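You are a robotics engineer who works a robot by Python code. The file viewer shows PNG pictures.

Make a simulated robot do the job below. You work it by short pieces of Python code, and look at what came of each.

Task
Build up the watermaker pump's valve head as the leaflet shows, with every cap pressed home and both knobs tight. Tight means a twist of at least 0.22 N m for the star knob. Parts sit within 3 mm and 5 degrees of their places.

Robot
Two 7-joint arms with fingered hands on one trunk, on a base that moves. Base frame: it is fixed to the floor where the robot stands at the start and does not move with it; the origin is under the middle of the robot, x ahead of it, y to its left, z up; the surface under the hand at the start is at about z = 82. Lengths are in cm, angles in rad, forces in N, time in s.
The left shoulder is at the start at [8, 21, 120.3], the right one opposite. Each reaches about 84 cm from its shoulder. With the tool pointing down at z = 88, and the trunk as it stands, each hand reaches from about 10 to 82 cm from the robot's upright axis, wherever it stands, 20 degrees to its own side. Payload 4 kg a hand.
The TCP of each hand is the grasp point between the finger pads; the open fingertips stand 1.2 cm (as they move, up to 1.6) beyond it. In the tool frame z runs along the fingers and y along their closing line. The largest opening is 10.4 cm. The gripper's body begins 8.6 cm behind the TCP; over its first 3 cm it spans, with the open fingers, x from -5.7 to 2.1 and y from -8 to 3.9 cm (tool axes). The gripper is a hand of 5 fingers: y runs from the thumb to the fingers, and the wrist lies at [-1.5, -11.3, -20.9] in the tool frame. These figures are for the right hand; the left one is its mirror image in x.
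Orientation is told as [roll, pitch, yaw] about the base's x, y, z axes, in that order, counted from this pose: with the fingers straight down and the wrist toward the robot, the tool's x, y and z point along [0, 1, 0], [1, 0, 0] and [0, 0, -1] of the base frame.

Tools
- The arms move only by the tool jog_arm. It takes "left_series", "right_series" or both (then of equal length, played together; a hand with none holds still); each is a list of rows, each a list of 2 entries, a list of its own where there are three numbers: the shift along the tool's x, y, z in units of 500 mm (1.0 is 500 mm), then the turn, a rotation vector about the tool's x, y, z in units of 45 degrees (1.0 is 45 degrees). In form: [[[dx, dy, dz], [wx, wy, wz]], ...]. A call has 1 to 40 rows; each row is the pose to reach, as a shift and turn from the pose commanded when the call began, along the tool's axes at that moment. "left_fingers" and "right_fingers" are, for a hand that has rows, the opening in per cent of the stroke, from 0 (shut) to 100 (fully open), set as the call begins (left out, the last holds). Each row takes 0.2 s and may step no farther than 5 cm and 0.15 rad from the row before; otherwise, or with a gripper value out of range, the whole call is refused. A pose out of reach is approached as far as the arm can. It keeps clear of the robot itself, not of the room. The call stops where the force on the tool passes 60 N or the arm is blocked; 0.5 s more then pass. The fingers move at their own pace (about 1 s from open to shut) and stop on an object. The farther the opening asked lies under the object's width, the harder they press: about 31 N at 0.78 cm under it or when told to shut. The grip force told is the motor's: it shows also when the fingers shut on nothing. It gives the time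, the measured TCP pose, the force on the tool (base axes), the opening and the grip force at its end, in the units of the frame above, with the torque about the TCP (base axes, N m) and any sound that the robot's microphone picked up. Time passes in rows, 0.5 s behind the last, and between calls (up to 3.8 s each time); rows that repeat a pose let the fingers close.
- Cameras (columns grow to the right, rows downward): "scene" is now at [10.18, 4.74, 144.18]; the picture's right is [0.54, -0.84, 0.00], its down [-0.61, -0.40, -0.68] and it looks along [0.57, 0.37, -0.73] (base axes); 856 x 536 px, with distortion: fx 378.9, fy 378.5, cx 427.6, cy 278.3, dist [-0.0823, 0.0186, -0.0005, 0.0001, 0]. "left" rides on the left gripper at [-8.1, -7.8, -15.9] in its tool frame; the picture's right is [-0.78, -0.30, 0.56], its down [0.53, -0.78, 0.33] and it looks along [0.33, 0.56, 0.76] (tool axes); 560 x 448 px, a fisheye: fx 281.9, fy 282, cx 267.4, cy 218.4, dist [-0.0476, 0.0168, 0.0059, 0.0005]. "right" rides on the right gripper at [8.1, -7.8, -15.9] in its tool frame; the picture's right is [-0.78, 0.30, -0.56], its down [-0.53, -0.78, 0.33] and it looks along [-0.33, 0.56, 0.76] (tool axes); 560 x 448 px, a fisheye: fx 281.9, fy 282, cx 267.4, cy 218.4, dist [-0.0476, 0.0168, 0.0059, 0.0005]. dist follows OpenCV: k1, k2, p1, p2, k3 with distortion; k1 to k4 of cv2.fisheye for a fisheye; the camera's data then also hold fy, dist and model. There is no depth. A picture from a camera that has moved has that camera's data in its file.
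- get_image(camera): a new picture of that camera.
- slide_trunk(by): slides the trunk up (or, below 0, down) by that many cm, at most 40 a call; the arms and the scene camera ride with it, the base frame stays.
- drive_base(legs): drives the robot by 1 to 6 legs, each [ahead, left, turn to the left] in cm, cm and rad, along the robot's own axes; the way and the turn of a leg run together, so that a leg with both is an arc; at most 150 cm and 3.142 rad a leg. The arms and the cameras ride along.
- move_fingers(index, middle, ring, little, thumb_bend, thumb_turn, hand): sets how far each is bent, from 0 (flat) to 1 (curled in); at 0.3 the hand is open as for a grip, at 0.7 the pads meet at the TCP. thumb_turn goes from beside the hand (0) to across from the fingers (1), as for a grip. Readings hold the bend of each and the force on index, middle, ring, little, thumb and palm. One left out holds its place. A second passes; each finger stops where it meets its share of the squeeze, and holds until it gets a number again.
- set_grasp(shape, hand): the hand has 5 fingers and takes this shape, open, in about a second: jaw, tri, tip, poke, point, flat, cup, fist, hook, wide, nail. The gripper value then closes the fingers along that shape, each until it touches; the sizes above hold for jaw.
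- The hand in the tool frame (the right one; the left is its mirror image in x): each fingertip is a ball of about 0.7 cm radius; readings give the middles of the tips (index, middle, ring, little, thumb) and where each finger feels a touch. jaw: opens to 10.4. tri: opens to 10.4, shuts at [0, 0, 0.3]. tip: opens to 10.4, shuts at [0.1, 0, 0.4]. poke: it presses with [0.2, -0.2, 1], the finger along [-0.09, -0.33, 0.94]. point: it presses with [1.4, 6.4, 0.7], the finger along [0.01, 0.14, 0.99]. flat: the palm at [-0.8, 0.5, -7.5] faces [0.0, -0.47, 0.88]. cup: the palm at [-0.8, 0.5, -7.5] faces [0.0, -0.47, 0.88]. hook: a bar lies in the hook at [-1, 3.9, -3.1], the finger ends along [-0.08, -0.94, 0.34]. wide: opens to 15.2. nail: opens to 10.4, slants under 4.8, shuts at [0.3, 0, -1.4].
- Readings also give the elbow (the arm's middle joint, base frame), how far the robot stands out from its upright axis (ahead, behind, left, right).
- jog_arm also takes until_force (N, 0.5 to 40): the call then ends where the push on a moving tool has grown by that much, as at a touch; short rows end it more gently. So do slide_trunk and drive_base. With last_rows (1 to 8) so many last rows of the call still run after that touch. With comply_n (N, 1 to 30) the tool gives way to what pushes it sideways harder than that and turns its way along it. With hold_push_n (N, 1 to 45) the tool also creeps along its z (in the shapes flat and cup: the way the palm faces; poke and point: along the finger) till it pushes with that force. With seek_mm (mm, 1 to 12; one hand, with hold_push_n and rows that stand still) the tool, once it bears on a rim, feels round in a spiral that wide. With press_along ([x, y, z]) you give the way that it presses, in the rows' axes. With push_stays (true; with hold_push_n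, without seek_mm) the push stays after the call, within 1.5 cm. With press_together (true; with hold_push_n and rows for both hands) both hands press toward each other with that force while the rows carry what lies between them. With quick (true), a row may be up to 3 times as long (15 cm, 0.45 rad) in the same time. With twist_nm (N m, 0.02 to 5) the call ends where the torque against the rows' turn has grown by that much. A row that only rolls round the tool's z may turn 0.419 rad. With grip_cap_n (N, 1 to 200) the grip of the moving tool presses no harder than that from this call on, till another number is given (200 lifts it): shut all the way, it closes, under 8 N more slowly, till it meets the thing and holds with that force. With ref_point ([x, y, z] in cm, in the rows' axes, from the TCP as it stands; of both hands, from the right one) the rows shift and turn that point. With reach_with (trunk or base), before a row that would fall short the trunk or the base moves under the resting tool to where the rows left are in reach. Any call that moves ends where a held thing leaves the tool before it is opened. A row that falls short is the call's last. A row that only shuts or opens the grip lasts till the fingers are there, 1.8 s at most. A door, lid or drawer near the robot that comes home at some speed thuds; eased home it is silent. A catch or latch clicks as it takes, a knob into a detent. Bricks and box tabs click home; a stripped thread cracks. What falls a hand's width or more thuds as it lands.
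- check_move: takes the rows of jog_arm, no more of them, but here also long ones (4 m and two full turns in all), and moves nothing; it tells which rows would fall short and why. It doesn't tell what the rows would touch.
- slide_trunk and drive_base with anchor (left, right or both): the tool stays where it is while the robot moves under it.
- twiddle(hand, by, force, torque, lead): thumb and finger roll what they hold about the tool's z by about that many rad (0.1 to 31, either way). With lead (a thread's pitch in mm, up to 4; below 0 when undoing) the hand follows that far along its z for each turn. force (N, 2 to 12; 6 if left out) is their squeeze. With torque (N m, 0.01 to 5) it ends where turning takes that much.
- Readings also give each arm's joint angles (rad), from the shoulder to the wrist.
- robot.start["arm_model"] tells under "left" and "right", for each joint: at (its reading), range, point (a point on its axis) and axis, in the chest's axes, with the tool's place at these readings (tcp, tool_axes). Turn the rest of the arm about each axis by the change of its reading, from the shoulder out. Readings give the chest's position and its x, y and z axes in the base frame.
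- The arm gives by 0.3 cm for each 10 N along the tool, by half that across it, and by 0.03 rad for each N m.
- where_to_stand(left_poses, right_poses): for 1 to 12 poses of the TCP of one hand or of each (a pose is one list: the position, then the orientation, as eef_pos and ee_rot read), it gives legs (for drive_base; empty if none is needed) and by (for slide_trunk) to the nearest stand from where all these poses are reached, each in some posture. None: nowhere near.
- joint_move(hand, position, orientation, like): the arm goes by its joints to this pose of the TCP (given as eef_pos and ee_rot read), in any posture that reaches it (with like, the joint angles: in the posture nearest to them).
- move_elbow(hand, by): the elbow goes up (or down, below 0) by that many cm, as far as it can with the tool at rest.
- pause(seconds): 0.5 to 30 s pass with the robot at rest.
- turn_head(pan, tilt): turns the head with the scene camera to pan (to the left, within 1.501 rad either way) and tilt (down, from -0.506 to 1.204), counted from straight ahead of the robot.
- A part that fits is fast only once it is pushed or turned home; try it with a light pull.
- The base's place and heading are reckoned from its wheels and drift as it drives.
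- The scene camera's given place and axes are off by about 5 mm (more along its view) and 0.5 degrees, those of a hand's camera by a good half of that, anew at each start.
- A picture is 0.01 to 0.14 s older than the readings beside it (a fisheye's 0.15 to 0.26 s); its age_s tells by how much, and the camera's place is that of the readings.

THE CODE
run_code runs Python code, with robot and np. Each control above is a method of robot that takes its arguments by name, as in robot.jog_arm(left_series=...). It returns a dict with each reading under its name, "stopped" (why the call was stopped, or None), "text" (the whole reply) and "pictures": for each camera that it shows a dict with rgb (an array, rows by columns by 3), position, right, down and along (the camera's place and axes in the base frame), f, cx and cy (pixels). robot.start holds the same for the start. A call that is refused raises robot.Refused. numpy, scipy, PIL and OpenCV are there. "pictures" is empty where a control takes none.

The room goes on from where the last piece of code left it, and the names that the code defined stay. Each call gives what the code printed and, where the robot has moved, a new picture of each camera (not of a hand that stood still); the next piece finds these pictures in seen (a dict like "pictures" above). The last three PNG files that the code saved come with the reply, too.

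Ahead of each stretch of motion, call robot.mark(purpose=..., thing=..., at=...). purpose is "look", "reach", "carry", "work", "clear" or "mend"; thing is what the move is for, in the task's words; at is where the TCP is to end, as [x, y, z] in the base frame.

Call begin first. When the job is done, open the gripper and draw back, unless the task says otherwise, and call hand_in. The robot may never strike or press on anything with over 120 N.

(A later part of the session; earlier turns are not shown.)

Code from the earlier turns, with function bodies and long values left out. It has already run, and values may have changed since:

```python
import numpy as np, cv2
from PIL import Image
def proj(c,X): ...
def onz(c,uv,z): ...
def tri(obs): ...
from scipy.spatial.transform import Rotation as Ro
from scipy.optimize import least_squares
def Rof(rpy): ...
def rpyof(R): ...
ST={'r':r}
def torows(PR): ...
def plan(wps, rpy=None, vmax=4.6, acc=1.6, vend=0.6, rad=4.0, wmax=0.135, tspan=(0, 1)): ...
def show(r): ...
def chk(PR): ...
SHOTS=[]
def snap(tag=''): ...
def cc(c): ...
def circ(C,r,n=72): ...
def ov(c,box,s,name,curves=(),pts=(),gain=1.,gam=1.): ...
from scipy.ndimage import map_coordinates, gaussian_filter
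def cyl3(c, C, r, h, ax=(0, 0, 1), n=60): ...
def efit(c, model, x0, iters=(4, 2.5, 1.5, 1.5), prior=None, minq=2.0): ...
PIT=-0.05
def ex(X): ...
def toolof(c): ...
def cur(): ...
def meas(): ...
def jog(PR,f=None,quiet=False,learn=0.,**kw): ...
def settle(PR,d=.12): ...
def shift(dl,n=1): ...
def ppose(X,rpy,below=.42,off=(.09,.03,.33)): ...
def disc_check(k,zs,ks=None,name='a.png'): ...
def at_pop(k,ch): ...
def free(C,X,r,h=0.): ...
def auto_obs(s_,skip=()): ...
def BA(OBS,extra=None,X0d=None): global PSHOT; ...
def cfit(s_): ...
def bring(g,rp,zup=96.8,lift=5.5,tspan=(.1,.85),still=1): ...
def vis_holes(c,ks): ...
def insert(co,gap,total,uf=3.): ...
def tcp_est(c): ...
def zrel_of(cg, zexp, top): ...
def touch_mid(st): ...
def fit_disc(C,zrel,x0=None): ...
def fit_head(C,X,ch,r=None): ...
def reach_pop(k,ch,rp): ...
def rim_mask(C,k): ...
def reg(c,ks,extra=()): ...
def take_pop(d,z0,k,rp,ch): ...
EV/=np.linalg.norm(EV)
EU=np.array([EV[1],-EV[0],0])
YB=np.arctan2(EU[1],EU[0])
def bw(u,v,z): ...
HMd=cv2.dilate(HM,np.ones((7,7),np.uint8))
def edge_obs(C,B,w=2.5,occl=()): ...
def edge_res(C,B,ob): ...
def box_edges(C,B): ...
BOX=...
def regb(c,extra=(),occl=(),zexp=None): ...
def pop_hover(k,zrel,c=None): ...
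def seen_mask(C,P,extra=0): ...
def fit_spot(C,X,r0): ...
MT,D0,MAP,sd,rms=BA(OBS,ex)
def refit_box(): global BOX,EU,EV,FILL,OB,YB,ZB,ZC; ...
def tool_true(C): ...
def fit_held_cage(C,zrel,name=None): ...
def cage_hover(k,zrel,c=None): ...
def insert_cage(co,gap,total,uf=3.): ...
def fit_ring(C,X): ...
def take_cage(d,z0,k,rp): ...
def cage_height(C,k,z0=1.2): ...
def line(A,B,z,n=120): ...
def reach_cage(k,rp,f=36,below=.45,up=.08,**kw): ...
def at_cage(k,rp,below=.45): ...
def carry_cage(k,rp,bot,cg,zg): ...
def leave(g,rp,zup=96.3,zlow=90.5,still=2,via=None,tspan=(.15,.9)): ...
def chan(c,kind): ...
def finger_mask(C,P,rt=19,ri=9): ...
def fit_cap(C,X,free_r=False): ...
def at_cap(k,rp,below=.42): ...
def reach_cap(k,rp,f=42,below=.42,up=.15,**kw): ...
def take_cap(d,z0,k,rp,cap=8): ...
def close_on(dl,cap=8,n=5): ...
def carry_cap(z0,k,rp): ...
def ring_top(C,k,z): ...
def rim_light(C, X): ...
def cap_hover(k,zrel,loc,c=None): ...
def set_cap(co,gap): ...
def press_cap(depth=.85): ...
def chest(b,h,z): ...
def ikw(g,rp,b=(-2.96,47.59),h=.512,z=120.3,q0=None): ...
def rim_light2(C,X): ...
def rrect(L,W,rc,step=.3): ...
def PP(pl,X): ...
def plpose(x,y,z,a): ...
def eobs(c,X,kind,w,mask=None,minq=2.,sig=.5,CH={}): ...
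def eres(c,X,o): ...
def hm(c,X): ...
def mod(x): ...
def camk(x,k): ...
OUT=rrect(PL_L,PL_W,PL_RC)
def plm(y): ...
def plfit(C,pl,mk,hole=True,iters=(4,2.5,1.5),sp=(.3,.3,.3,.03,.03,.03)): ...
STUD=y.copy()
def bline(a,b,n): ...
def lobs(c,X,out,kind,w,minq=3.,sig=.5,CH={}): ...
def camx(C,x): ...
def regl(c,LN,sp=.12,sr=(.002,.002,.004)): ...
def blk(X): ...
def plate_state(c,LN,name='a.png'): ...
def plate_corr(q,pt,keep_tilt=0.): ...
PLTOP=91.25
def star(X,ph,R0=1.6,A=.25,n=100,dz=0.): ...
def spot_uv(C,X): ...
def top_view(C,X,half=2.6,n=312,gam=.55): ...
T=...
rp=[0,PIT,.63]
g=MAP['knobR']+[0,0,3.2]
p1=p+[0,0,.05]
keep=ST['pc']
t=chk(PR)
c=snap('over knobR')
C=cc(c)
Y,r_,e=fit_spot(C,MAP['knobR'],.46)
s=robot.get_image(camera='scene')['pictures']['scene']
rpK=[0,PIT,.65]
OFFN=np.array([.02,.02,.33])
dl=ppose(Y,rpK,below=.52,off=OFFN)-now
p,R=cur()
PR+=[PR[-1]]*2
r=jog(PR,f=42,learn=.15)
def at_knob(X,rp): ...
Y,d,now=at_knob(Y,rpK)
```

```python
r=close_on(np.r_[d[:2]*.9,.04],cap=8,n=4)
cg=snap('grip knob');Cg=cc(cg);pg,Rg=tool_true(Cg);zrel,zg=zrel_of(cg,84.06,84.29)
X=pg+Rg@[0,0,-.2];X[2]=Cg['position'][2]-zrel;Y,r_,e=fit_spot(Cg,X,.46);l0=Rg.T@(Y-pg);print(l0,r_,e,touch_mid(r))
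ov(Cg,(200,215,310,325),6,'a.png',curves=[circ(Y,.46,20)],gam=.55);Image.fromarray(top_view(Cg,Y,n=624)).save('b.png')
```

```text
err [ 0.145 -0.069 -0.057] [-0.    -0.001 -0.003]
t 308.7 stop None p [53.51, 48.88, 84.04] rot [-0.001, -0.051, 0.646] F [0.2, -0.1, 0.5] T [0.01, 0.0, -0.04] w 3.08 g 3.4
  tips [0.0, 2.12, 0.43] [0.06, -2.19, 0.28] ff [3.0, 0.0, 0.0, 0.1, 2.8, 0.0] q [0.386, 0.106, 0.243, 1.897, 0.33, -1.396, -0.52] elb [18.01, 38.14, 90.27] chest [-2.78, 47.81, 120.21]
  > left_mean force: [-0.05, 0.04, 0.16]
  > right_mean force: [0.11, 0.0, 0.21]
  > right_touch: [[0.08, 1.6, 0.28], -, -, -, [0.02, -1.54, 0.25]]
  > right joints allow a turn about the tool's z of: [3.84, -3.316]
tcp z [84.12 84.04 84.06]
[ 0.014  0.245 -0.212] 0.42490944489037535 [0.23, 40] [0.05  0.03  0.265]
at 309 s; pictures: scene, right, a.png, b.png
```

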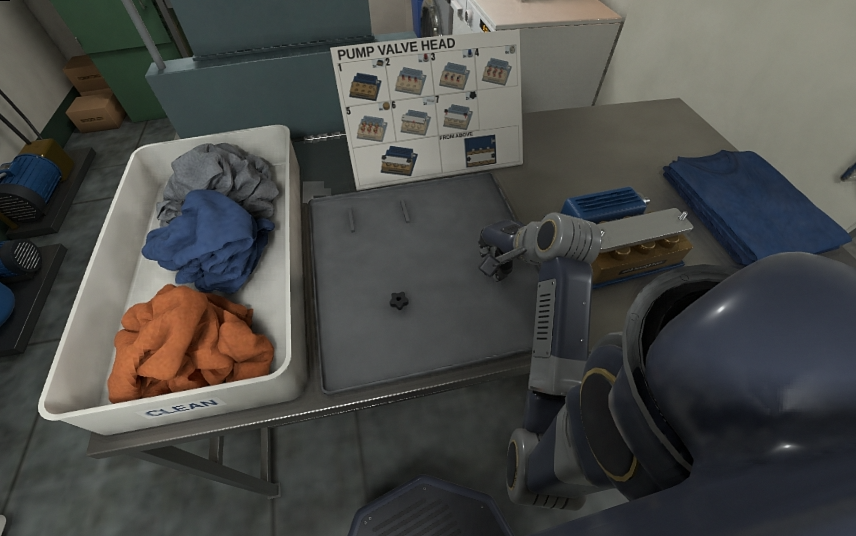

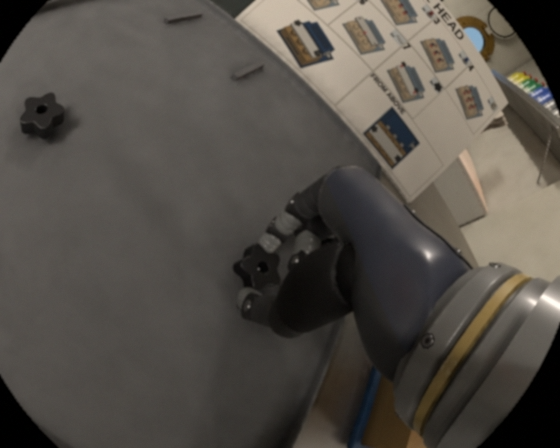

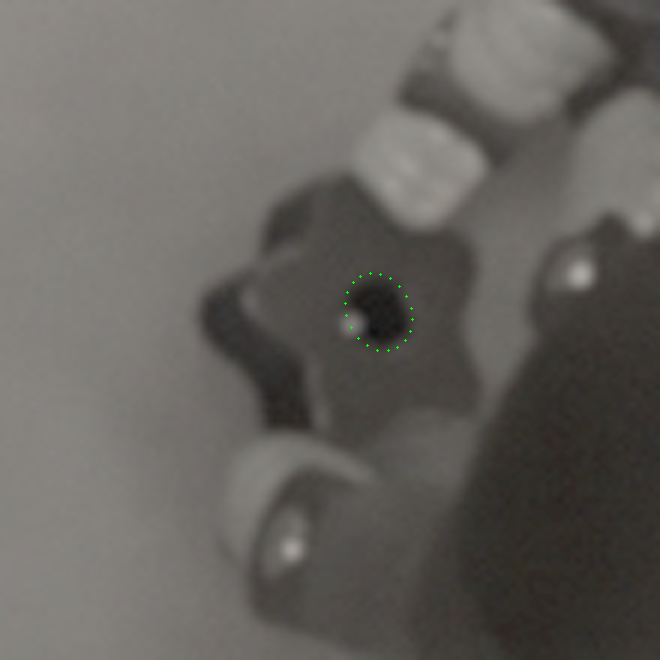

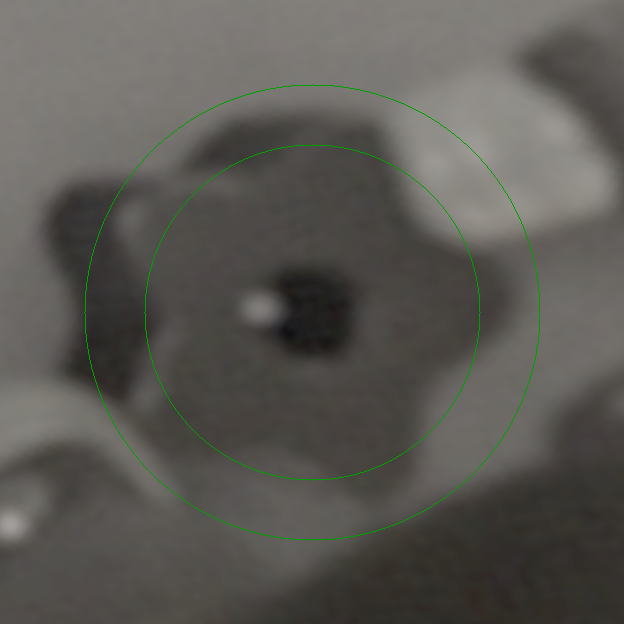

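```python
HN_=1.84;SR=bw(.02,-9.43,92.84);SL=STUD[:3].copy();FO=np.array([.09,.15,0])
rp=[0,PIT,.1];g=SR+FO+[0,0,1.2+HN_]-Rof(rp)@l0;print(g)
robot.mark(purpose='carry',thing='star knob',at=[g[0],g[1],94.1])
p,R=cur()
PR=[(p+[0,0,.05],R)]+settle(plan([p+[0,0,6.],[58,35,97.2],[g[0]-.6,g[1]+1.5,97.2],g],rp,rad=3,tspan=(.1,.85)));PR+=[PR[-1]]*2
t=chk(PR);assert 'every row is in reach' in t
r=jog(PR,learn=.15);c=snap('knob over R');C=cc(c);pt,Rt=tool_true(C)
ov(C,(170,215,320,340),7,'a.png',curves=[cyl3(C,SR+FO,.385,1.6),circ(pt+Rt@l0,.46,20)],gam=.55);
```

```text
[68.045 13.964 95.656]
every row is in reach
right fingertips at the last pose, as now bent (base frame): [[70.3, 14.2, 95.4], [67.6, 13.0, 101.0], [67.4, 11.4, 101.8], [67.5, 10.3, 102.4], [66.0, 13.7, 95.3]]
err [ 0.125 -0.094  0.024] [-0.003 -0.001  0.003]
t 313.2 stop None p [68.17, 13.87, 95.68] rot [-0.003, -0.051, 0.103] F [0.6, 0.3, 0.6] T [0.02, -0.04, -0.02] w 3.07 g 3.9
  tips [0.11, 2.07, 0.35] [0.06, -2.19, 0.28] ff [3.1, 0.1, 0.0, 0.1, 2.7, 0.0] q [1.066, 0.915, 0.431, 1.216, 0.148, -1.576, -0.773] elb [38.61, 30.06, 100.61] chest [-2.62, 47.69, 120.24]
  > left_mean force: [0.03, 0.08, -0.04]
  > right_mean force: [0.09, -0.2, -0.43]
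  > right_touch: [[0.07, 1.58, 0.25], -, -, -, [-0.01, -1.62, 0.35]]
  > right joints allow a turn about the tool's z of: [2.443, -1.222]
at 313 s; pictures: scene, right, a.png
```

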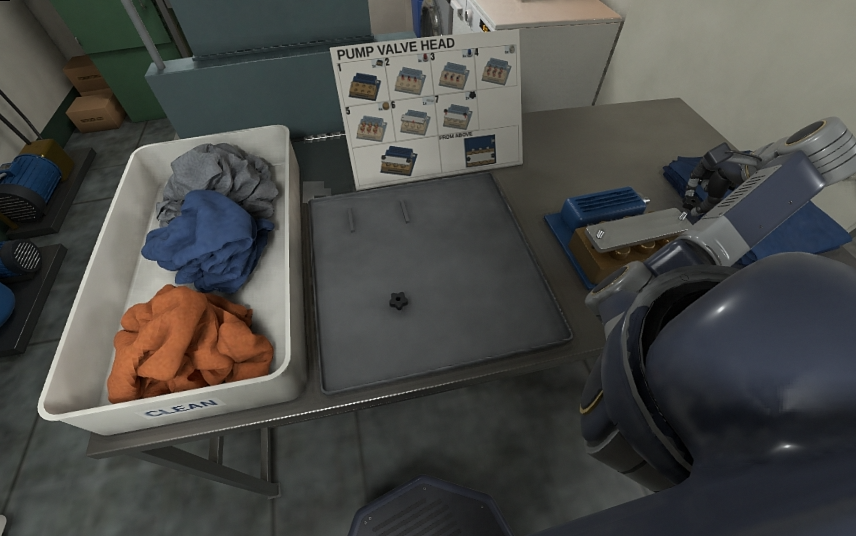

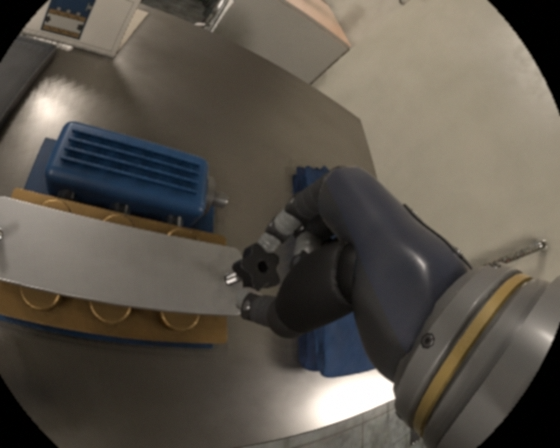

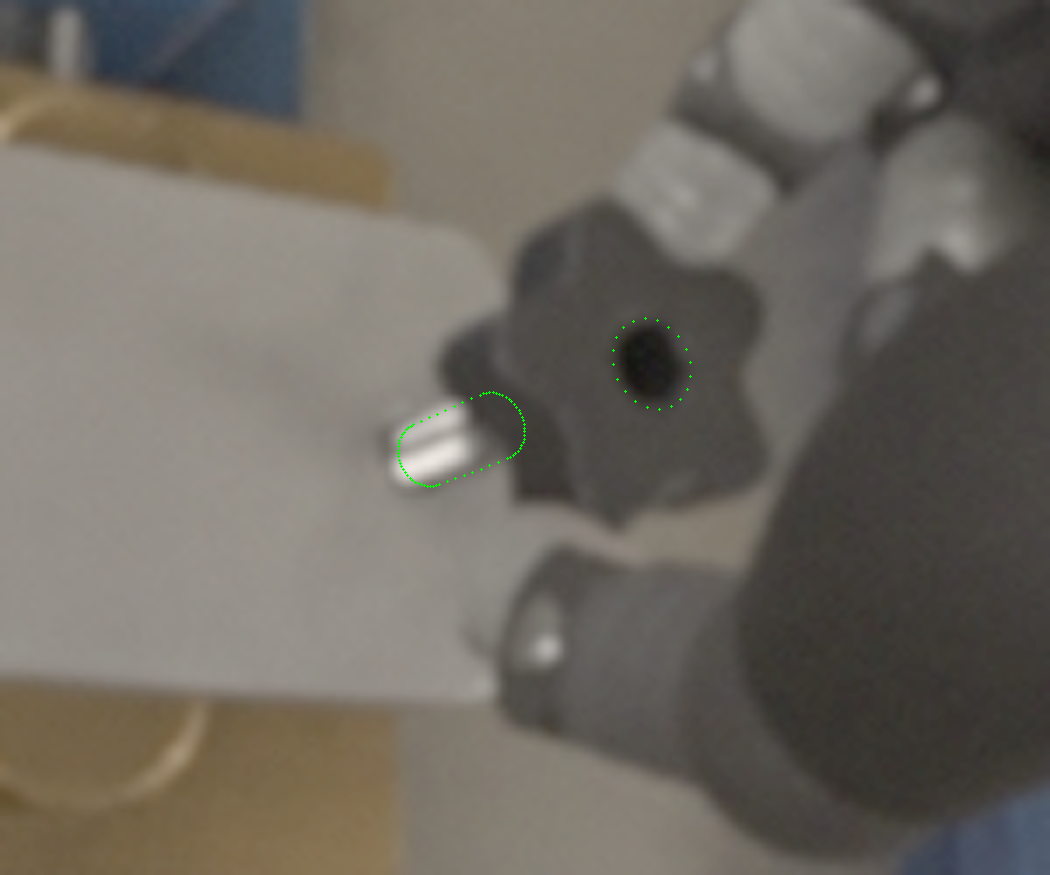

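```python
LN3=[(bline((BOX[0],5),(BOX[0],-10.2),45),-EU),(bline((BOX[1],-6.9),(BOX[1],-10.2),12),EU),(bline((BOX[1],2),(BOX[1],-4.),12),EU),(bline((-4.9,BOX[2]),(-2.8,BOX[2]),8),-EV),(bline((3.9,BOX[2]),(4.9,BOX[2]),4),-EV)]
D,x,e=regl(c,LN3,sp=.15);pt,Rt=tool_true(D);print(x,e,pt,rpyof(Rt))
X=pt+Rt@l0;X[2]=D['position'][2]-zrel;Yk,r_,e=fit_spot(D,X,.44);print('knob',blk(Yk),'pred',blk(X),r_,e)
pl=(bw(.03,0,PLTOP),Ro.from_rotvec([0,0,YB-np.pi/2]).as_matrix());uv=proj(D,PP(pl,OUT));mk=(uv[:,0]>8)&((uv[:,0]<236)|((OUT[:,1]>2.)&(uv[:,0]<241)))
y,*e=efit(D,lambda y:[(PP(plpose(y[0],y[1],y[2],y[3]),OUT),'nbrass',mk)],[*pl[0],YB-np.pi/2],iters=(3,2,1.5),prior=lambda y:(y[:3]-pl[0])/.15*.3);pq=plpose(*y)
print('plate',blk(y[:3]),y[3]-YB+np.pi/2,e,'right hole',blk(PP(pq,[9.44,0,0])))
ov(D,(150,215,300,350),7,'a.png',curves=[cyl3(D,SR,.385,1.6),circ(Yk,.46,20),PP(pq,OUT)[mk],PP(pq,circ([9.44,0,0],.48,16))]+[l for l,_ in LN3],gam=.55)
ov(D,(215,255,255,295),24,'b.png',curves=[cyl3(D,SR,.385,1.6)],pts=list(PP(pq,circ([9.44,0,0],.48,16))),gam=.8);
```

```text
[ 0.032 -0.136 -0.012 -0.001  0.001 -0.002] [(45, 0.1), (12, 0.29), (12, 0.08), (8, 0.18), (3, 0.48)] [68.05  13.746 95.65 ] [-0.001 -0.049  0.097]
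knob [ 0.06  -9.483 95.896] pred [ 0.072 -9.535 95.896] 0.4333295913742164 [0.11, 40]
plate [-0.17   0.071 91.963] 0.0007131159340143522 [0.1, 94] right hole [-0.163 -9.369 91.963]
at 313 s; pictures: a.png, b.png
```

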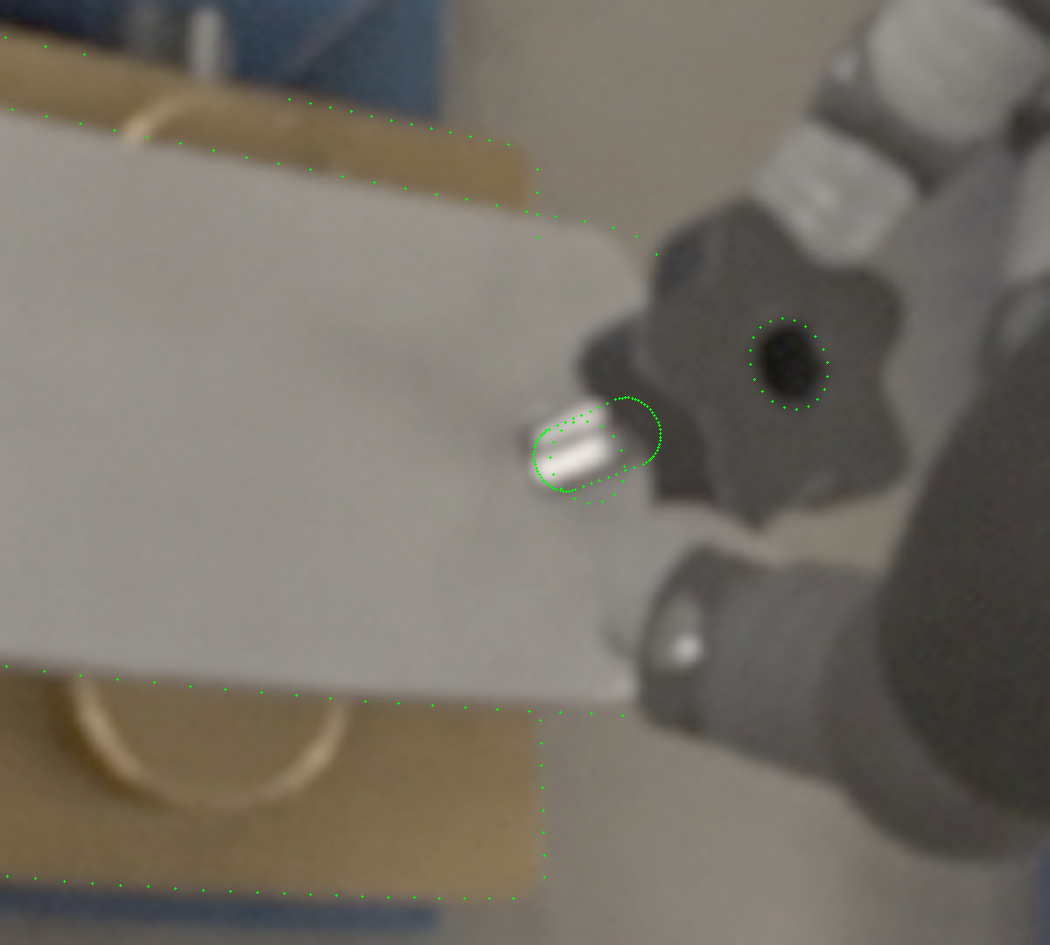

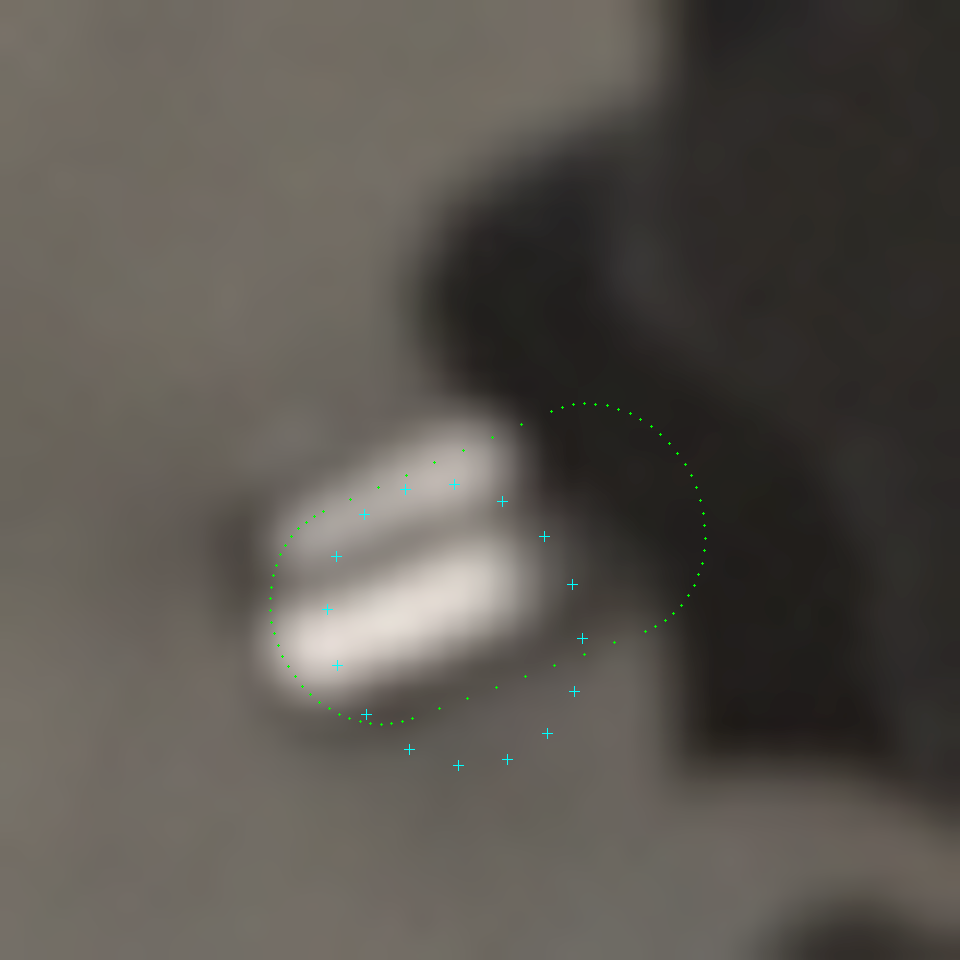

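```python
p,R=cur();dp=EU*(-.015)+EV*.07;gap=Yk[2]-HN_-92.84;z_h=meas()[0][2];zc_h=p[2]
ds=[.4,.8,gap-.15,gap,gap+.12,gap+.25,gap+.4,gap+.55,gap+.7,gap+.85,gap+1.,gap+1.15,gap+1.3,gap+1.45,gap+1.6]
r=jog([(p+dp+[0,0,-d_],R) for d_ in ds],until_force=1.8);print(gap,z_h-meas()[0][2],r.get('right_touch'))
c=snap('knob on R');D,x,e=regl(c,LN3,sp=.15);pt,Rt=tool_true(D);print(x,e,pt,rpyof(Rt))
X=pt+Rt@l0;X[2]=D['position'][2]-zrel;Yk,r_,e=fit_spot(D,X,.44);print('knob',blk(Yk),'pred',blk(X),r_,e)
ov(D,(170,215,320,340),7,'a.png',curves=[cyl3(D,SR,.385,1.6),circ(Yk,.46,20)],gam=.55);
```

```text
t 316.3 stop stopped in row 13 (right hand): the force on the tool changed by as much as was asked; the commanded pose now lies on the row's line, as far along as the tool got p [68.08, 13.98, 93.55] rot [-0.003, -0.051, 0.103] F [0.8, -0.2, -0.1] T [0.01, 0.0, -0.01] w 3.11 g 4.7
  tips [-0.07, 2.06, 0.41] [0.0, -2.1, 0.17] ff [3.5, 0.0, 0.0, 0.1, 3.3, 0.0] q [1.063, 0.873, 0.438, 1.208, 0.161, -1.532, -0.792] elb [37.64, 30.89, 99.55] chest [-2.63, 47.68, 120.23]
  > right_touch: [[-0.08, 1.63, 0.38], -, -, -, [-0.05, -1.54, 0.35]]
  > right joints allow a turn about the tool's z of: [2.443, -1.222]
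  > stopped in row 13 (right hand): the force on the tool changed by as much as was asked; the commanded pose now lies on the row's line, as far along as the tool got
1.2160648432896437 2.1300000000000097 [[-0.08, 1.63, 0.38], None, None, None, [-0.05, -1.54, 0.35]]
[-0.148 -0.118  0.062 -0.     0.001 -0.006] [(45, 0.09), (12, 0.1), (12, 0.1), (8, 0.28), (2, 0.17)] [67.886 13.854 93.511] [-0.002 -0.049  0.096]
knob [-0.048 -9.337 93.75 ] pred [-0.022 -9.363 93.75 ] 0.43359464027641853 [0.11, 40]
at 316 s; pictures: scene, right, a.png
```

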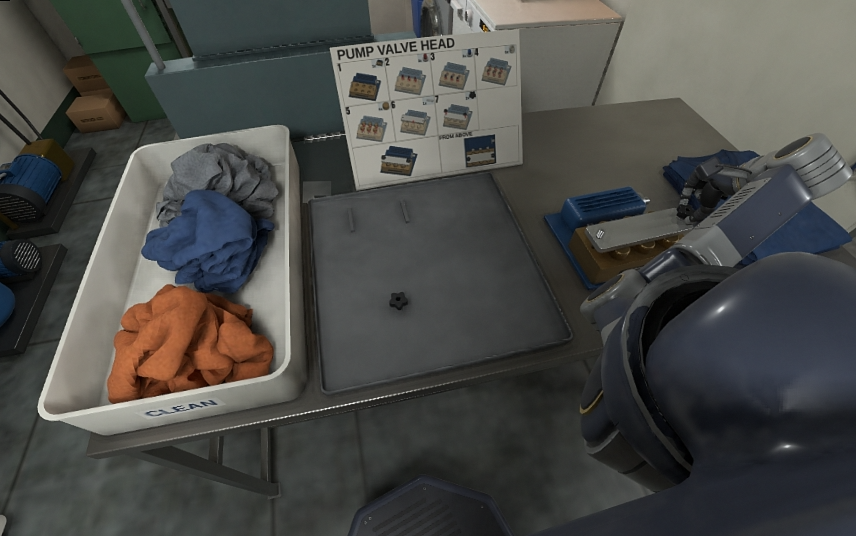

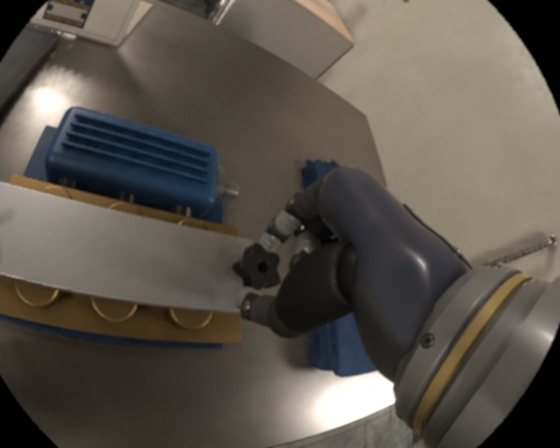

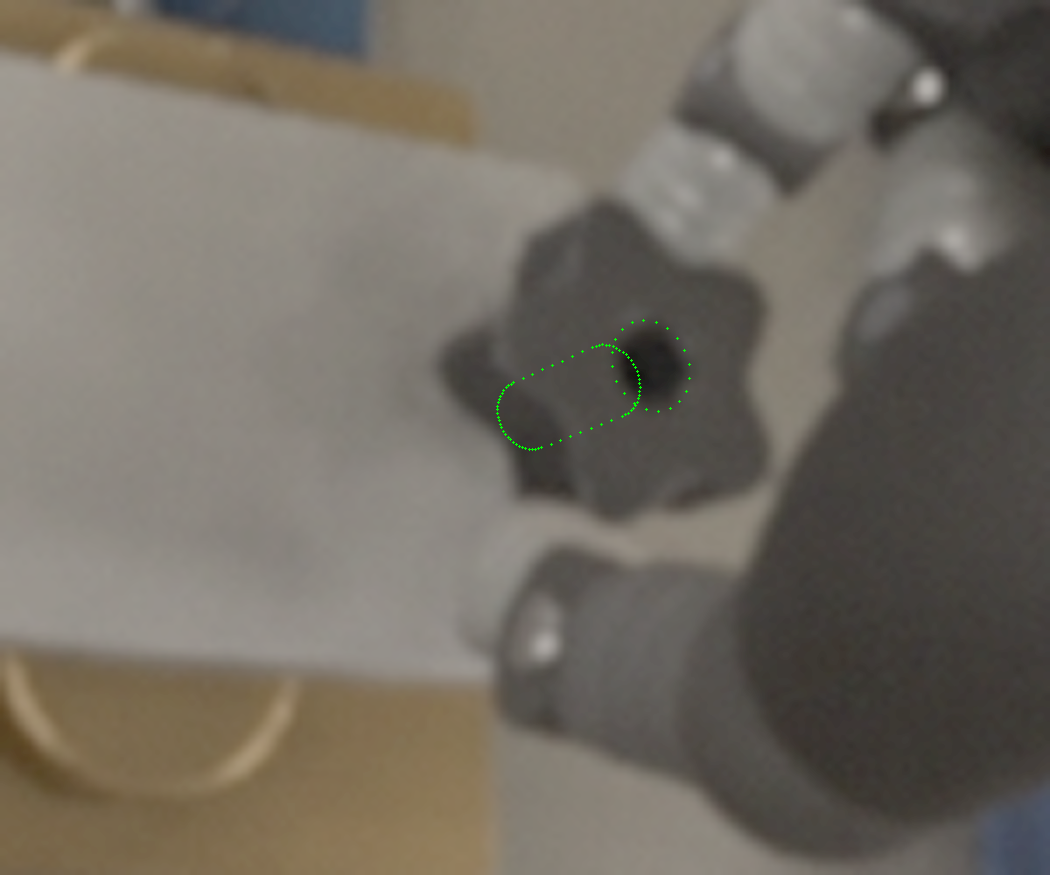

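```python
robot.mark(purpose='work',thing='star knob',at=[68.08,13.98,92.9])
KN0=(c,D,Yk)
r=robot.twiddle(hand='right',by=6.28,force=6,torque=.1,lead=2.);ST['r']=r;show(r);ST['pc']=meas()[0]
c=snap('twiddled R');D,x,e=regl(c,LN3,sp=.15);pt,Rt=tool_true(D);print(x,e,pt,rpyof(Rt))
ov(D,(170,215,320,340),7,'a.png',curves=[cyl3(D,SR,.385,1.6)],gam=.55);
```

```text
t 336.8 stop None p [68.1, 13.9, 93.3] rot [-0.002, -0.05, 0.101] F [0.7, 0.2, -0.2] T [-0.01, 0.02, -0.04] w 3.73 g 0.1
  tips [0.8, 2.54, 0.42] [-0.74, -2.46, 0.25] ff [0.3, 0.1, 0.0, 0.0, 0.1, 0.0] q [1.063, 0.869, 0.438, 1.206, 0.162, -1.525, -0.792] elb [38.0, 30.46, 99.61] chest [-2.63, 47.69, 120.24]
  > fingers rolled: 6.336
  > strokes: 10
[-0.048 -0.225  0.004 -0.     0.001 -0.004] [(45, 0.1), (12, 0.3), (12, 0.2), (8, 0.42), (3, 0.57)] [67.955 13.819 93.323] [-0.001 -0.05   0.096]
at 337 s; pictures: scene, right, a.png
```

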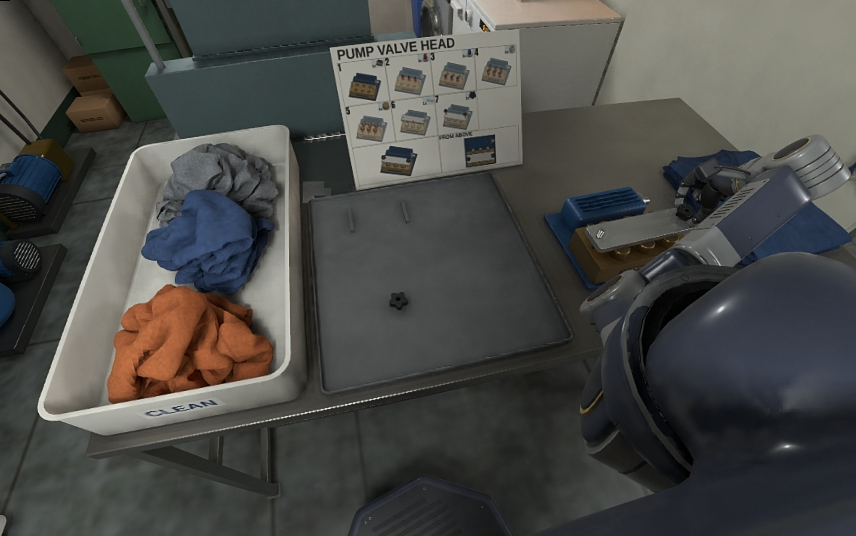

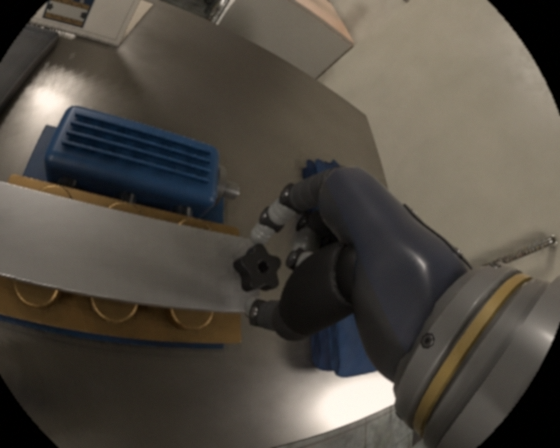

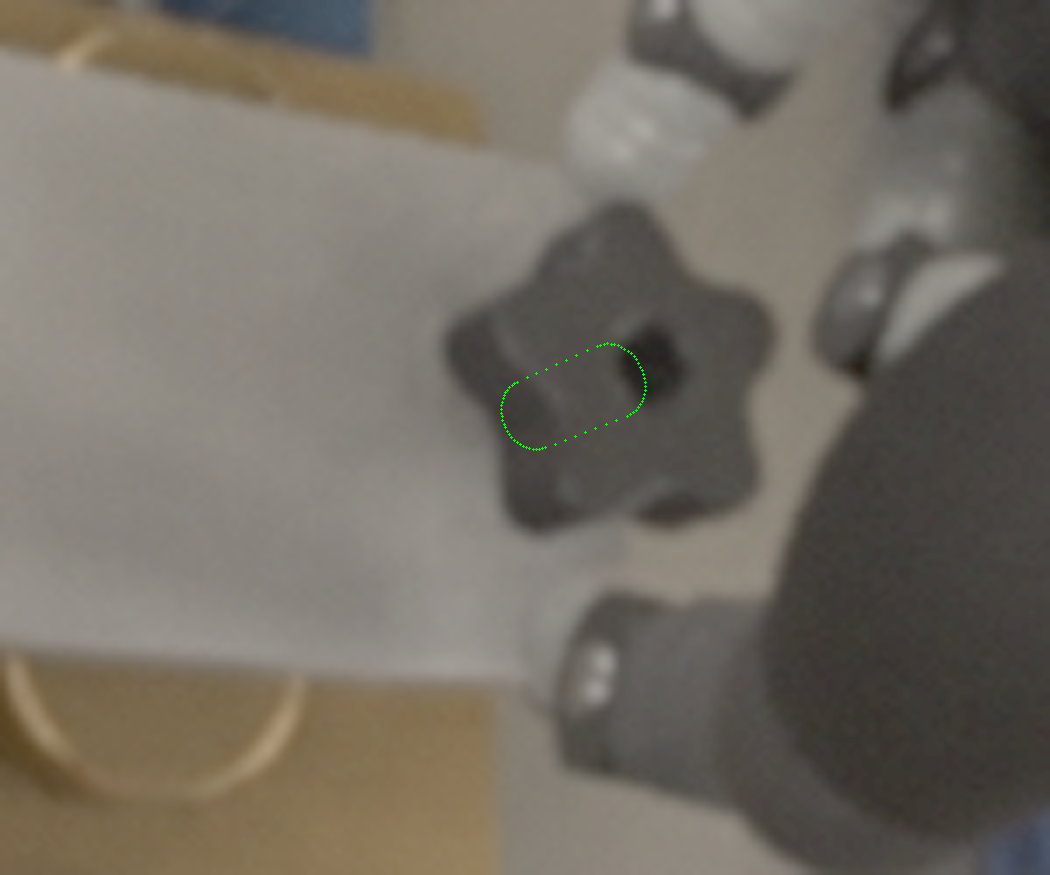

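```python
def knob_z(D,S,z0):
    Y,r_,e=fit_spot(D,np.r_[S[:2],z0],.44);u=proj(D,Y)
    s=least_squares(lambda z:proj(D,np.r_[S[:2],z[0]])-u,[z0]);return round(s.x[0],3),s.fun.round(2)
def lobe_phase(D,X,n=360):
    t=np.linspace(0,2*np.pi,n,endpoint=False);P=X+1.5*np.c_[np.cos(t),np.sin(t),0*t];uv=proj(D,P)
    g=D['rgb'].astype(float).mean(2);v=map_coordinates(g,[uv[:,1],uv[:,0]],order=1);d=D['position']-X;far=(np.cos(t)*d[0]+np.sin(t)*d[1])<.25*np.linalg.norm(d[:2])
    A=np.c_[np.ones(n),np.cos(5*t),np.sin(5*t)][far];k=np.linalg.lstsq(A,v[far],rcond=None)[0];return (np.arctan2(-k[2],-k[1])/5)%(2*np.pi/5)
SRm=np.r_[KN0[2][:2],92.84]
T=[]
for D_,z0_ in((KN0[1],93.75),(D,93.55)):
    z,res=knob_z(D_,SRm,z0_);print(z,res,np.degrees(lobe_phase(D_,np.r_[SRm[:2],z])));T.append(top_view(D_,np.r_[SRm[:2],z],n=520))
Image.fromarray(np.hstack(T)).save('a.png')
```

```text
93.75 [-0. -0.] 45.02431336272351
93.671 [0.04 0.1 ] 33.04030501360731
at 337 s; pictures: a.png
```

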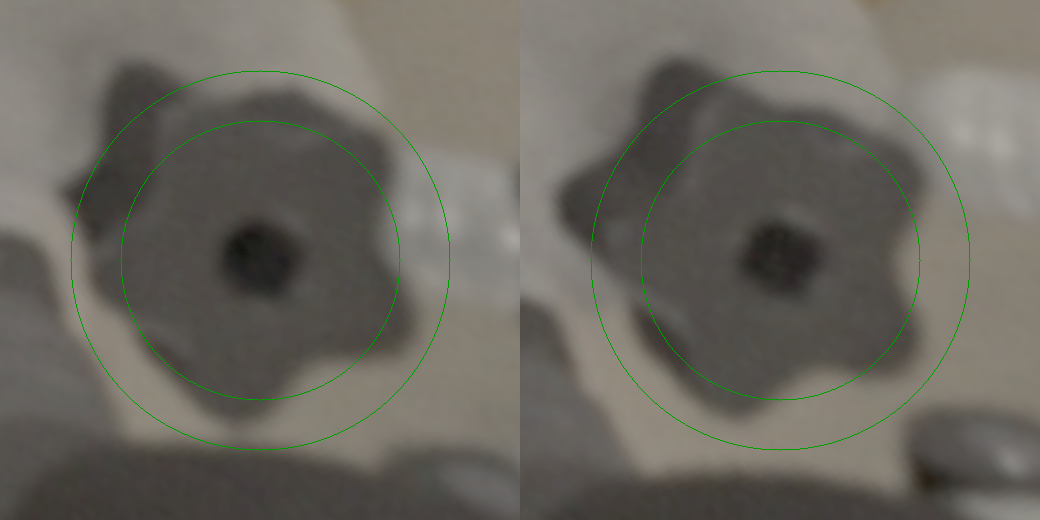

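```python
def depth_of(D,uv,ztop=PLTOP):
    P=onz(D,uv,ztop);b=blk(P)
    if abs(b[0])<3.05 and abs(b[1])<10.75: return P
    P=onz(D,uv,90.);b=blk(P)
    if min(np.linalg.norm(P[:2]-MAP[k][:2]) for k in('hF1','hF2','hF3','hB1','hB2','hB3'))<1.9: return P
    P=onz(D,uv,88.2);b=blk(P)
    if abs(b[0])<5.5 and abs(b[1])<11: return P
    return None
def relcam(D0,c1,excl=None):
    # camera of c1 in the frame of D0: direct alignment on the plate, the caps and the block's top
    g0=gaussian_filter(np.log(D0['rgb'].astype(float)+10),(.8,.8,0));g1=gaussian_filter(np.log(c1['rgb'].astype(float)+10),(.8,.8,0))
    gy,gx=np.gradient(g0,axis=(0,1));m=np.sqrt((gx**2+gy**2).sum(2));m[HMd>0]=0;m[:6]=0;m[-6:]=0;m[:,:12]=0
    if excl is not None: m[excl[1]:excl[3],excl[0]:excl[2]]=0
    ys,xs=np.nonzero(m>.045);P=[];U=[]
    for x_,y_ in zip(xs,ys):
        if (x_+y_)%2: continue
        Q=depth_of(D0,np.array([x_,y_],float))
        if Q is not None: P.append(Q);U.append((x_,y_))
    P=np.array(P);U=np.array(U);v0=g0[U[:,1],U[:,0]];C1=cc(c1);B=dict(D0);B['rgb']=c1['rgb']
    x0=np.r_[C1['position']-cc(D0['src'])['position'],0,0,0] if 'src' in D0 else np.zeros(6)
    rv=Ro.from_matrix(toolof(c1)[1]@toolof(D0['src'])[1].T).as_rotvec();x0[3:]=rv
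    def f(x):
        uv=proj(camx(B,x),P);v=np.stack([map_coordinates(g1[...,k],[uv[:,1],uv[:,0]],order=1,mode='nearest') for k in range(3)],1)-v0
        return np.r_[(v-np.median(v,0)).ravel()/.04*.3,(x[:3]-x0[:3])/.1,(x[3:]-x0[3:])/.0012]
    s=least_squares(f,x0,loss='soft_l1',x_scale=[1,1,1,.03,.03,.03],diff_step=None);E=camx(B,s.x);E['src']=c1;return E,s.x,x0,len(P)
D0=dict(KN0[1]);D0['src']=KN0[0];EX=(222,225,300,330)
E,x,x0,n=relcam(D0,c,EX);print(x.round(4),x0.round(4),n);print(knob_z(E,SRm,93.6))
```

```text
[ 0.025 -0.009 -0.186  0.002 -0.001  0.001] [-0.041  0.06  -0.13   0.001 -0.001 -0.002] 3868
(np.float64(93.597), array([0.22, 0.52]))
at 337 s; pictures: none, as the robot has not moved
```

```python
r=robot.twiddle(hand='right',by=18.5,force=6,torque=.1,lead=1.5);ST['r']=r;show(r);ST['pc']=meas()[0]
c=snap('twiddled R2');E,x,x0,n=relcam(D0,c,EX);print(x.round(4),x0.round(4),n);z,res=knob_z(E,SRm,93.2);print(z,res,np.degrees(lobe_phase(E,np.r_[SRm[:2],z])))
ov(E,(170,215,320,340),7,'a.png',curves=[cyl3(E,np.r_[SRm[:2],92.84],.385,1.6)],gam=.55);
```

```text
t 384.5 stop the twist at the wrist rose to the torque asked for p [68.21, 14.0, 92.85] rot [-0.002, -0.05, 0.101] F [-0.1, -0.4, -0.2] T [0.0, 0.02, 0.02] w 3.6 g 0.1
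  tips [0.04, 2.86, 0.39] [-0.03, -2.71, 0.27] ff [0.0, 0.0, 0.0, 0.1, 0.0, 0.0] q [1.063, 0.864, 0.44, 1.204, 0.164, -1.518, -0.796] elb [37.61, 30.7, 99.42] chest [-2.62, 47.69, 120.24]
  > left_mean force: [0.01, 0.19, -0.09]
  > right_mean force: [-0.33, -0.55, -0.07]
  > fingers rolled: 15.289
  > strokes: 23
  > stopped: the twist at the wrist rose to the torque asked for
[-0.119 -0.064 -0.644  0.002 -0.006 -0.001] [-0.05   0.04  -0.5    0.003  0.    -0.003] 3868
93.12 [-0.09 -0.2 ] 11.79599906524487
at 384 s; pictures: scene, right, a.png
```

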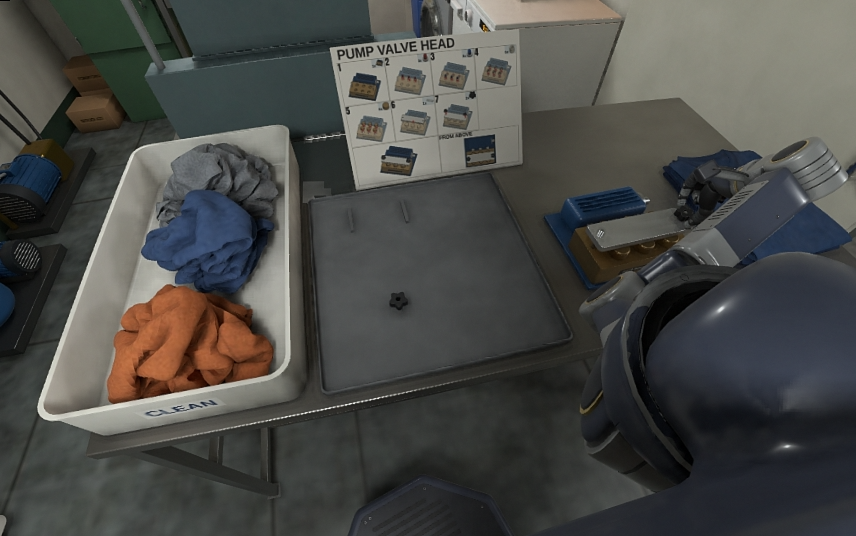

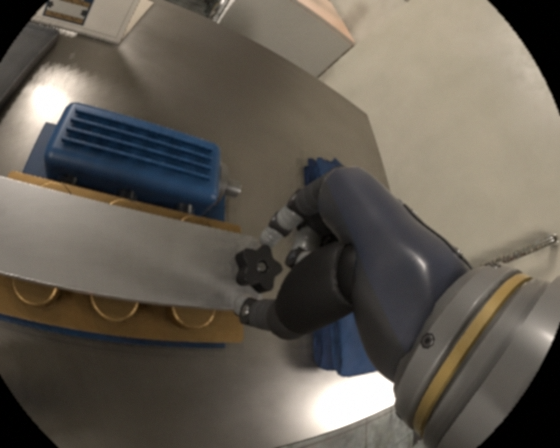

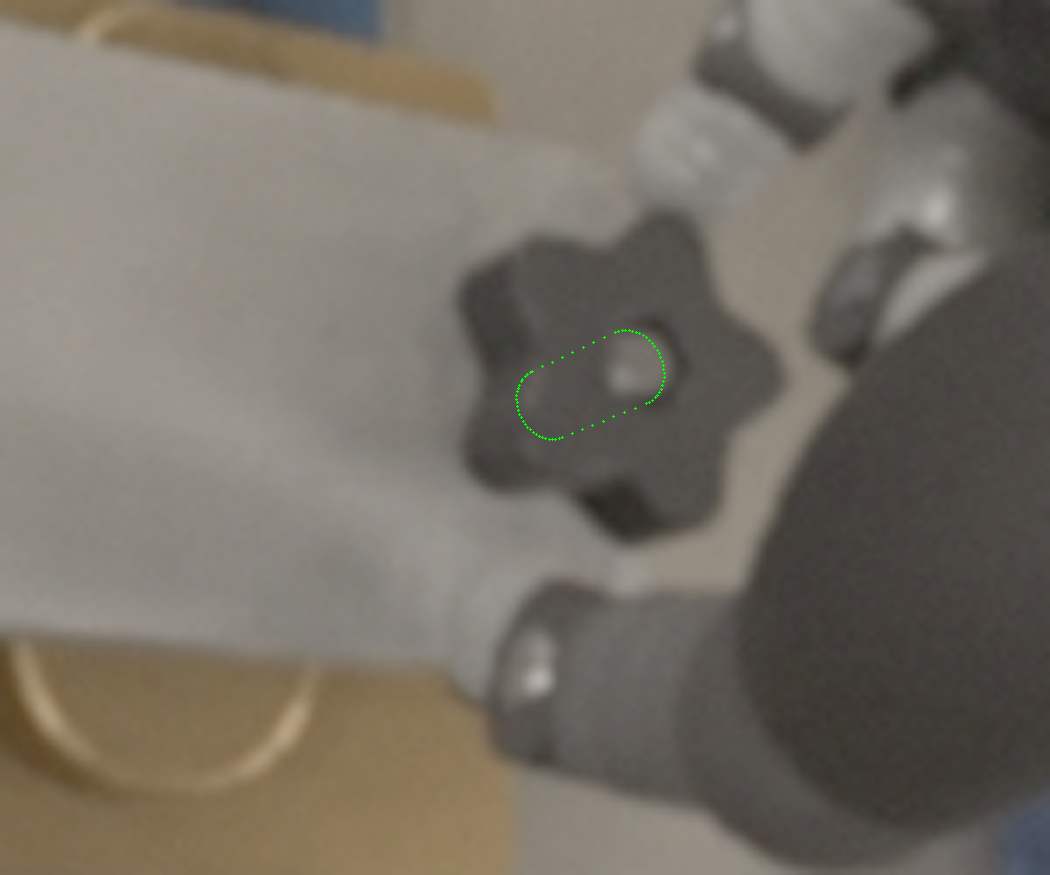

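```python
def tighten(E,Kc,ph,tw=.3,n=22,st=.035,cap=26):
    pt,Rt=tool_true(E);p,R=cur();yaw=rpyof(Rt)[2];da=(ph-yaw+np.pi/10)%(np.pi/5)-np.pi/10
    lobe=abs((ph-(yaw+da)+np.pi/5)%(2*np.pi/5)-np.pi/5)<.1   # index on a lobe?
    K=p+Kc-pt;R1=Ro.from_rotvec([0,0,da]).as_matrix()@R;off=np.array([.02,-.2 if lobe else .2,.33])
    p1=K-[0,0,.56]-R1@off;print('knob in tool',Rt.T@(Kc-pt),'da',da,'lobe',lobe,'move',p1-p)
    PR=[(p1,R1)]*4
    for i in range(1,n+1):
        Q=Ro.from_rotvec([0,0,-st*i]).as_matrix();PR.append((K+Q@(p1-K),Q@R1))
    t=robot.check_move(right_series=torows(PR))['text'];assert 'every row is in reach' in t,t
    r=jog(PR,f=0,grip_cap_n=cap,twist_nm=tw);print('turned',rpyof(R1)[2]-r['right_ee_rot'][2]);return r,K
ph=lobe_phase(E,np.r_[SRm[:2],z]);r,KR=tighten(E,np.r_[SRm[:2],z],ph)
c=snap('tight R');E,x,x0,n=relcam(D0,c,EX);print(x.round(4),x0.round(4),n);z,res=knob_z(E,SRm,93.1);print(z,res,np.degrees(lobe_phase(E,np.r_[SRm[:2],z])))
Image.fromarray(top_view(E,np.r_[SRm[:2],z],n=520)).save('a.png')
```

```text
knob in tool [ 0.067  0.251 -0.201] da 0.11065488098774534 lobe True move [ 0.416  0.108 -0.006]
err [-0.157 -0.165  0.066] [-0.004 -0.001  0.002]
t 390.1 stop None p [68.43, 13.81, 92.91] rot [-0.003, -0.053, -0.557] F [-1.0, -3.2, 0.4] T [0.0, 0.0, 0.1] w 2.42 g 25.9
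  tips [0.04, 1.99, 0.37] [-0.04, -1.99, 0.32] ff [25.1, 0.0, 0.0, 0.0, 25.8, 0.0] q [0.874, 0.78, 0.431, 1.346, -0.288, -1.356, -0.073] elb [37.08, 34.99, 97.39] chest [-2.64, 47.65, 120.24]
  > right_touch: [[0.04, 1.65, 0.4], -, -, -, [0.23, -1.67, 0.34]]
  > right joints allow a turn about the tool's z of: [1.745, -1.745]
turned 0.7681046796644945
[ 6.336  4.468 -0.584 -0.011 -0.018 -0.657] [ 6.453  4.126 -0.57  -0.003 -0.002 -0.657] 3868
93.22 [0.13 0.32] 41.82841770391818
at 390 s; pictures: scene, right, a.png
```

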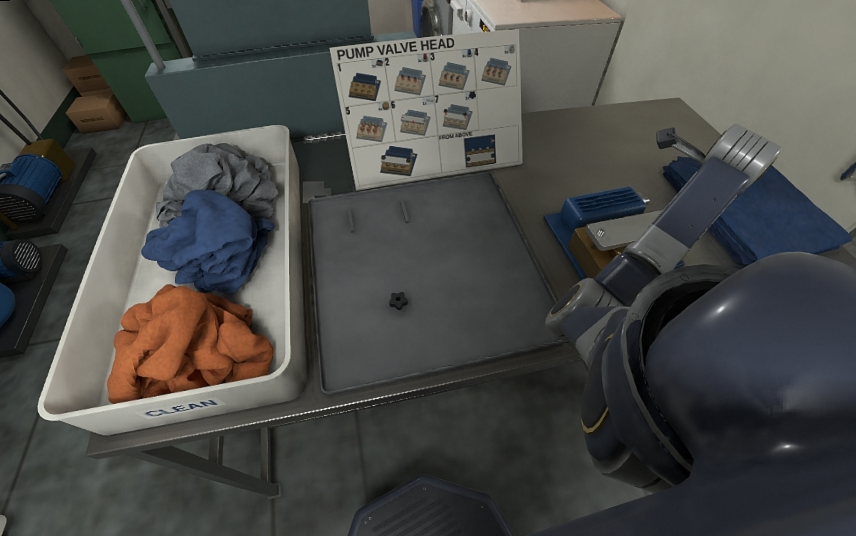

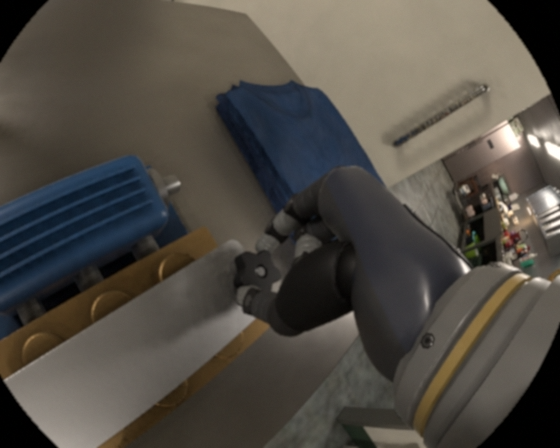

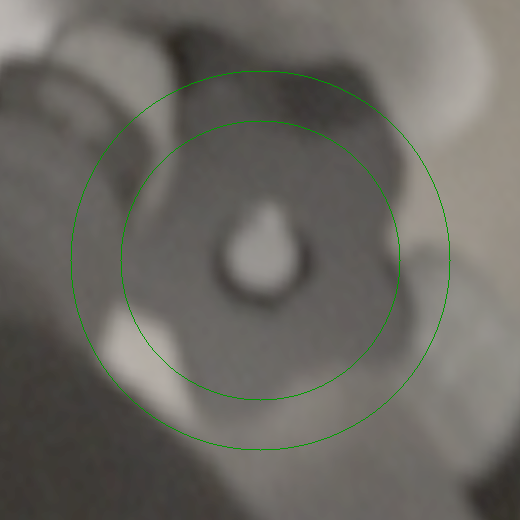

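```python
def turn_on(K,tot,st,tw):
    p,R=cur();n=int(tot/st);PR=[]
    for i in range(1,n+1):
        Q=Ro.from_rotvec([0,0,-st*i]).as_matrix();PR.append((K+Q@(p-K),Q@R))
    t=robot.check_move(right_series=torows(PR))['text'];assert 'every row is in reach' in t,t
    y0=ST['r']['right_ee_rot'][2];r=jog(PR,twist_nm=tw);print('turned',y0-r['right_ee_rot'][2]);return r
r=turn_on(KR,1.55,.06,.19)
c=snap('tight R2');C=cc(c);pt,Rt=tool_true(C);X=pt+Rt@[0,-.2,-.22];Y,r_,e=fit_spot(C,X,.46)
Image.fromarray(top_view(C,X,n=520)).save('a.png');print(np.degrees(lobe_phase(C,X)))
```

```text
err [-0.119 -0.207  0.086] [0.    0.004 0.002]
t 395.6 stop None p [68.22, 13.73, 92.93] rot [-0.004, -0.052, -2.057] F [-3.1, -2.8, -0.6] T [-0.04, 0.02, 0.06] w 2.45 g 26.0
  tips [0.05, 2.15, 0.34] [0.1, -1.87, 0.33] ff [25.8, 0.0, 0.0, 0.1, 23.3, 0.0] q [0.826, 1.227, 0.429, 0.487, -1.103, -1.768, 1.644] elb [44.44, 35.04, 108.22] chest [-2.61, 47.64, 120.23]
  > right_touch: [[0.13, 1.73, 0.38], -, -, -, [0.11, -1.53, 0.35]]
  > right joints allow a turn about the tool's z of: [0.175, -3.142]
turned 1.5
30.78284381327475
at 396 s; pictures: scene, right, a.png
```

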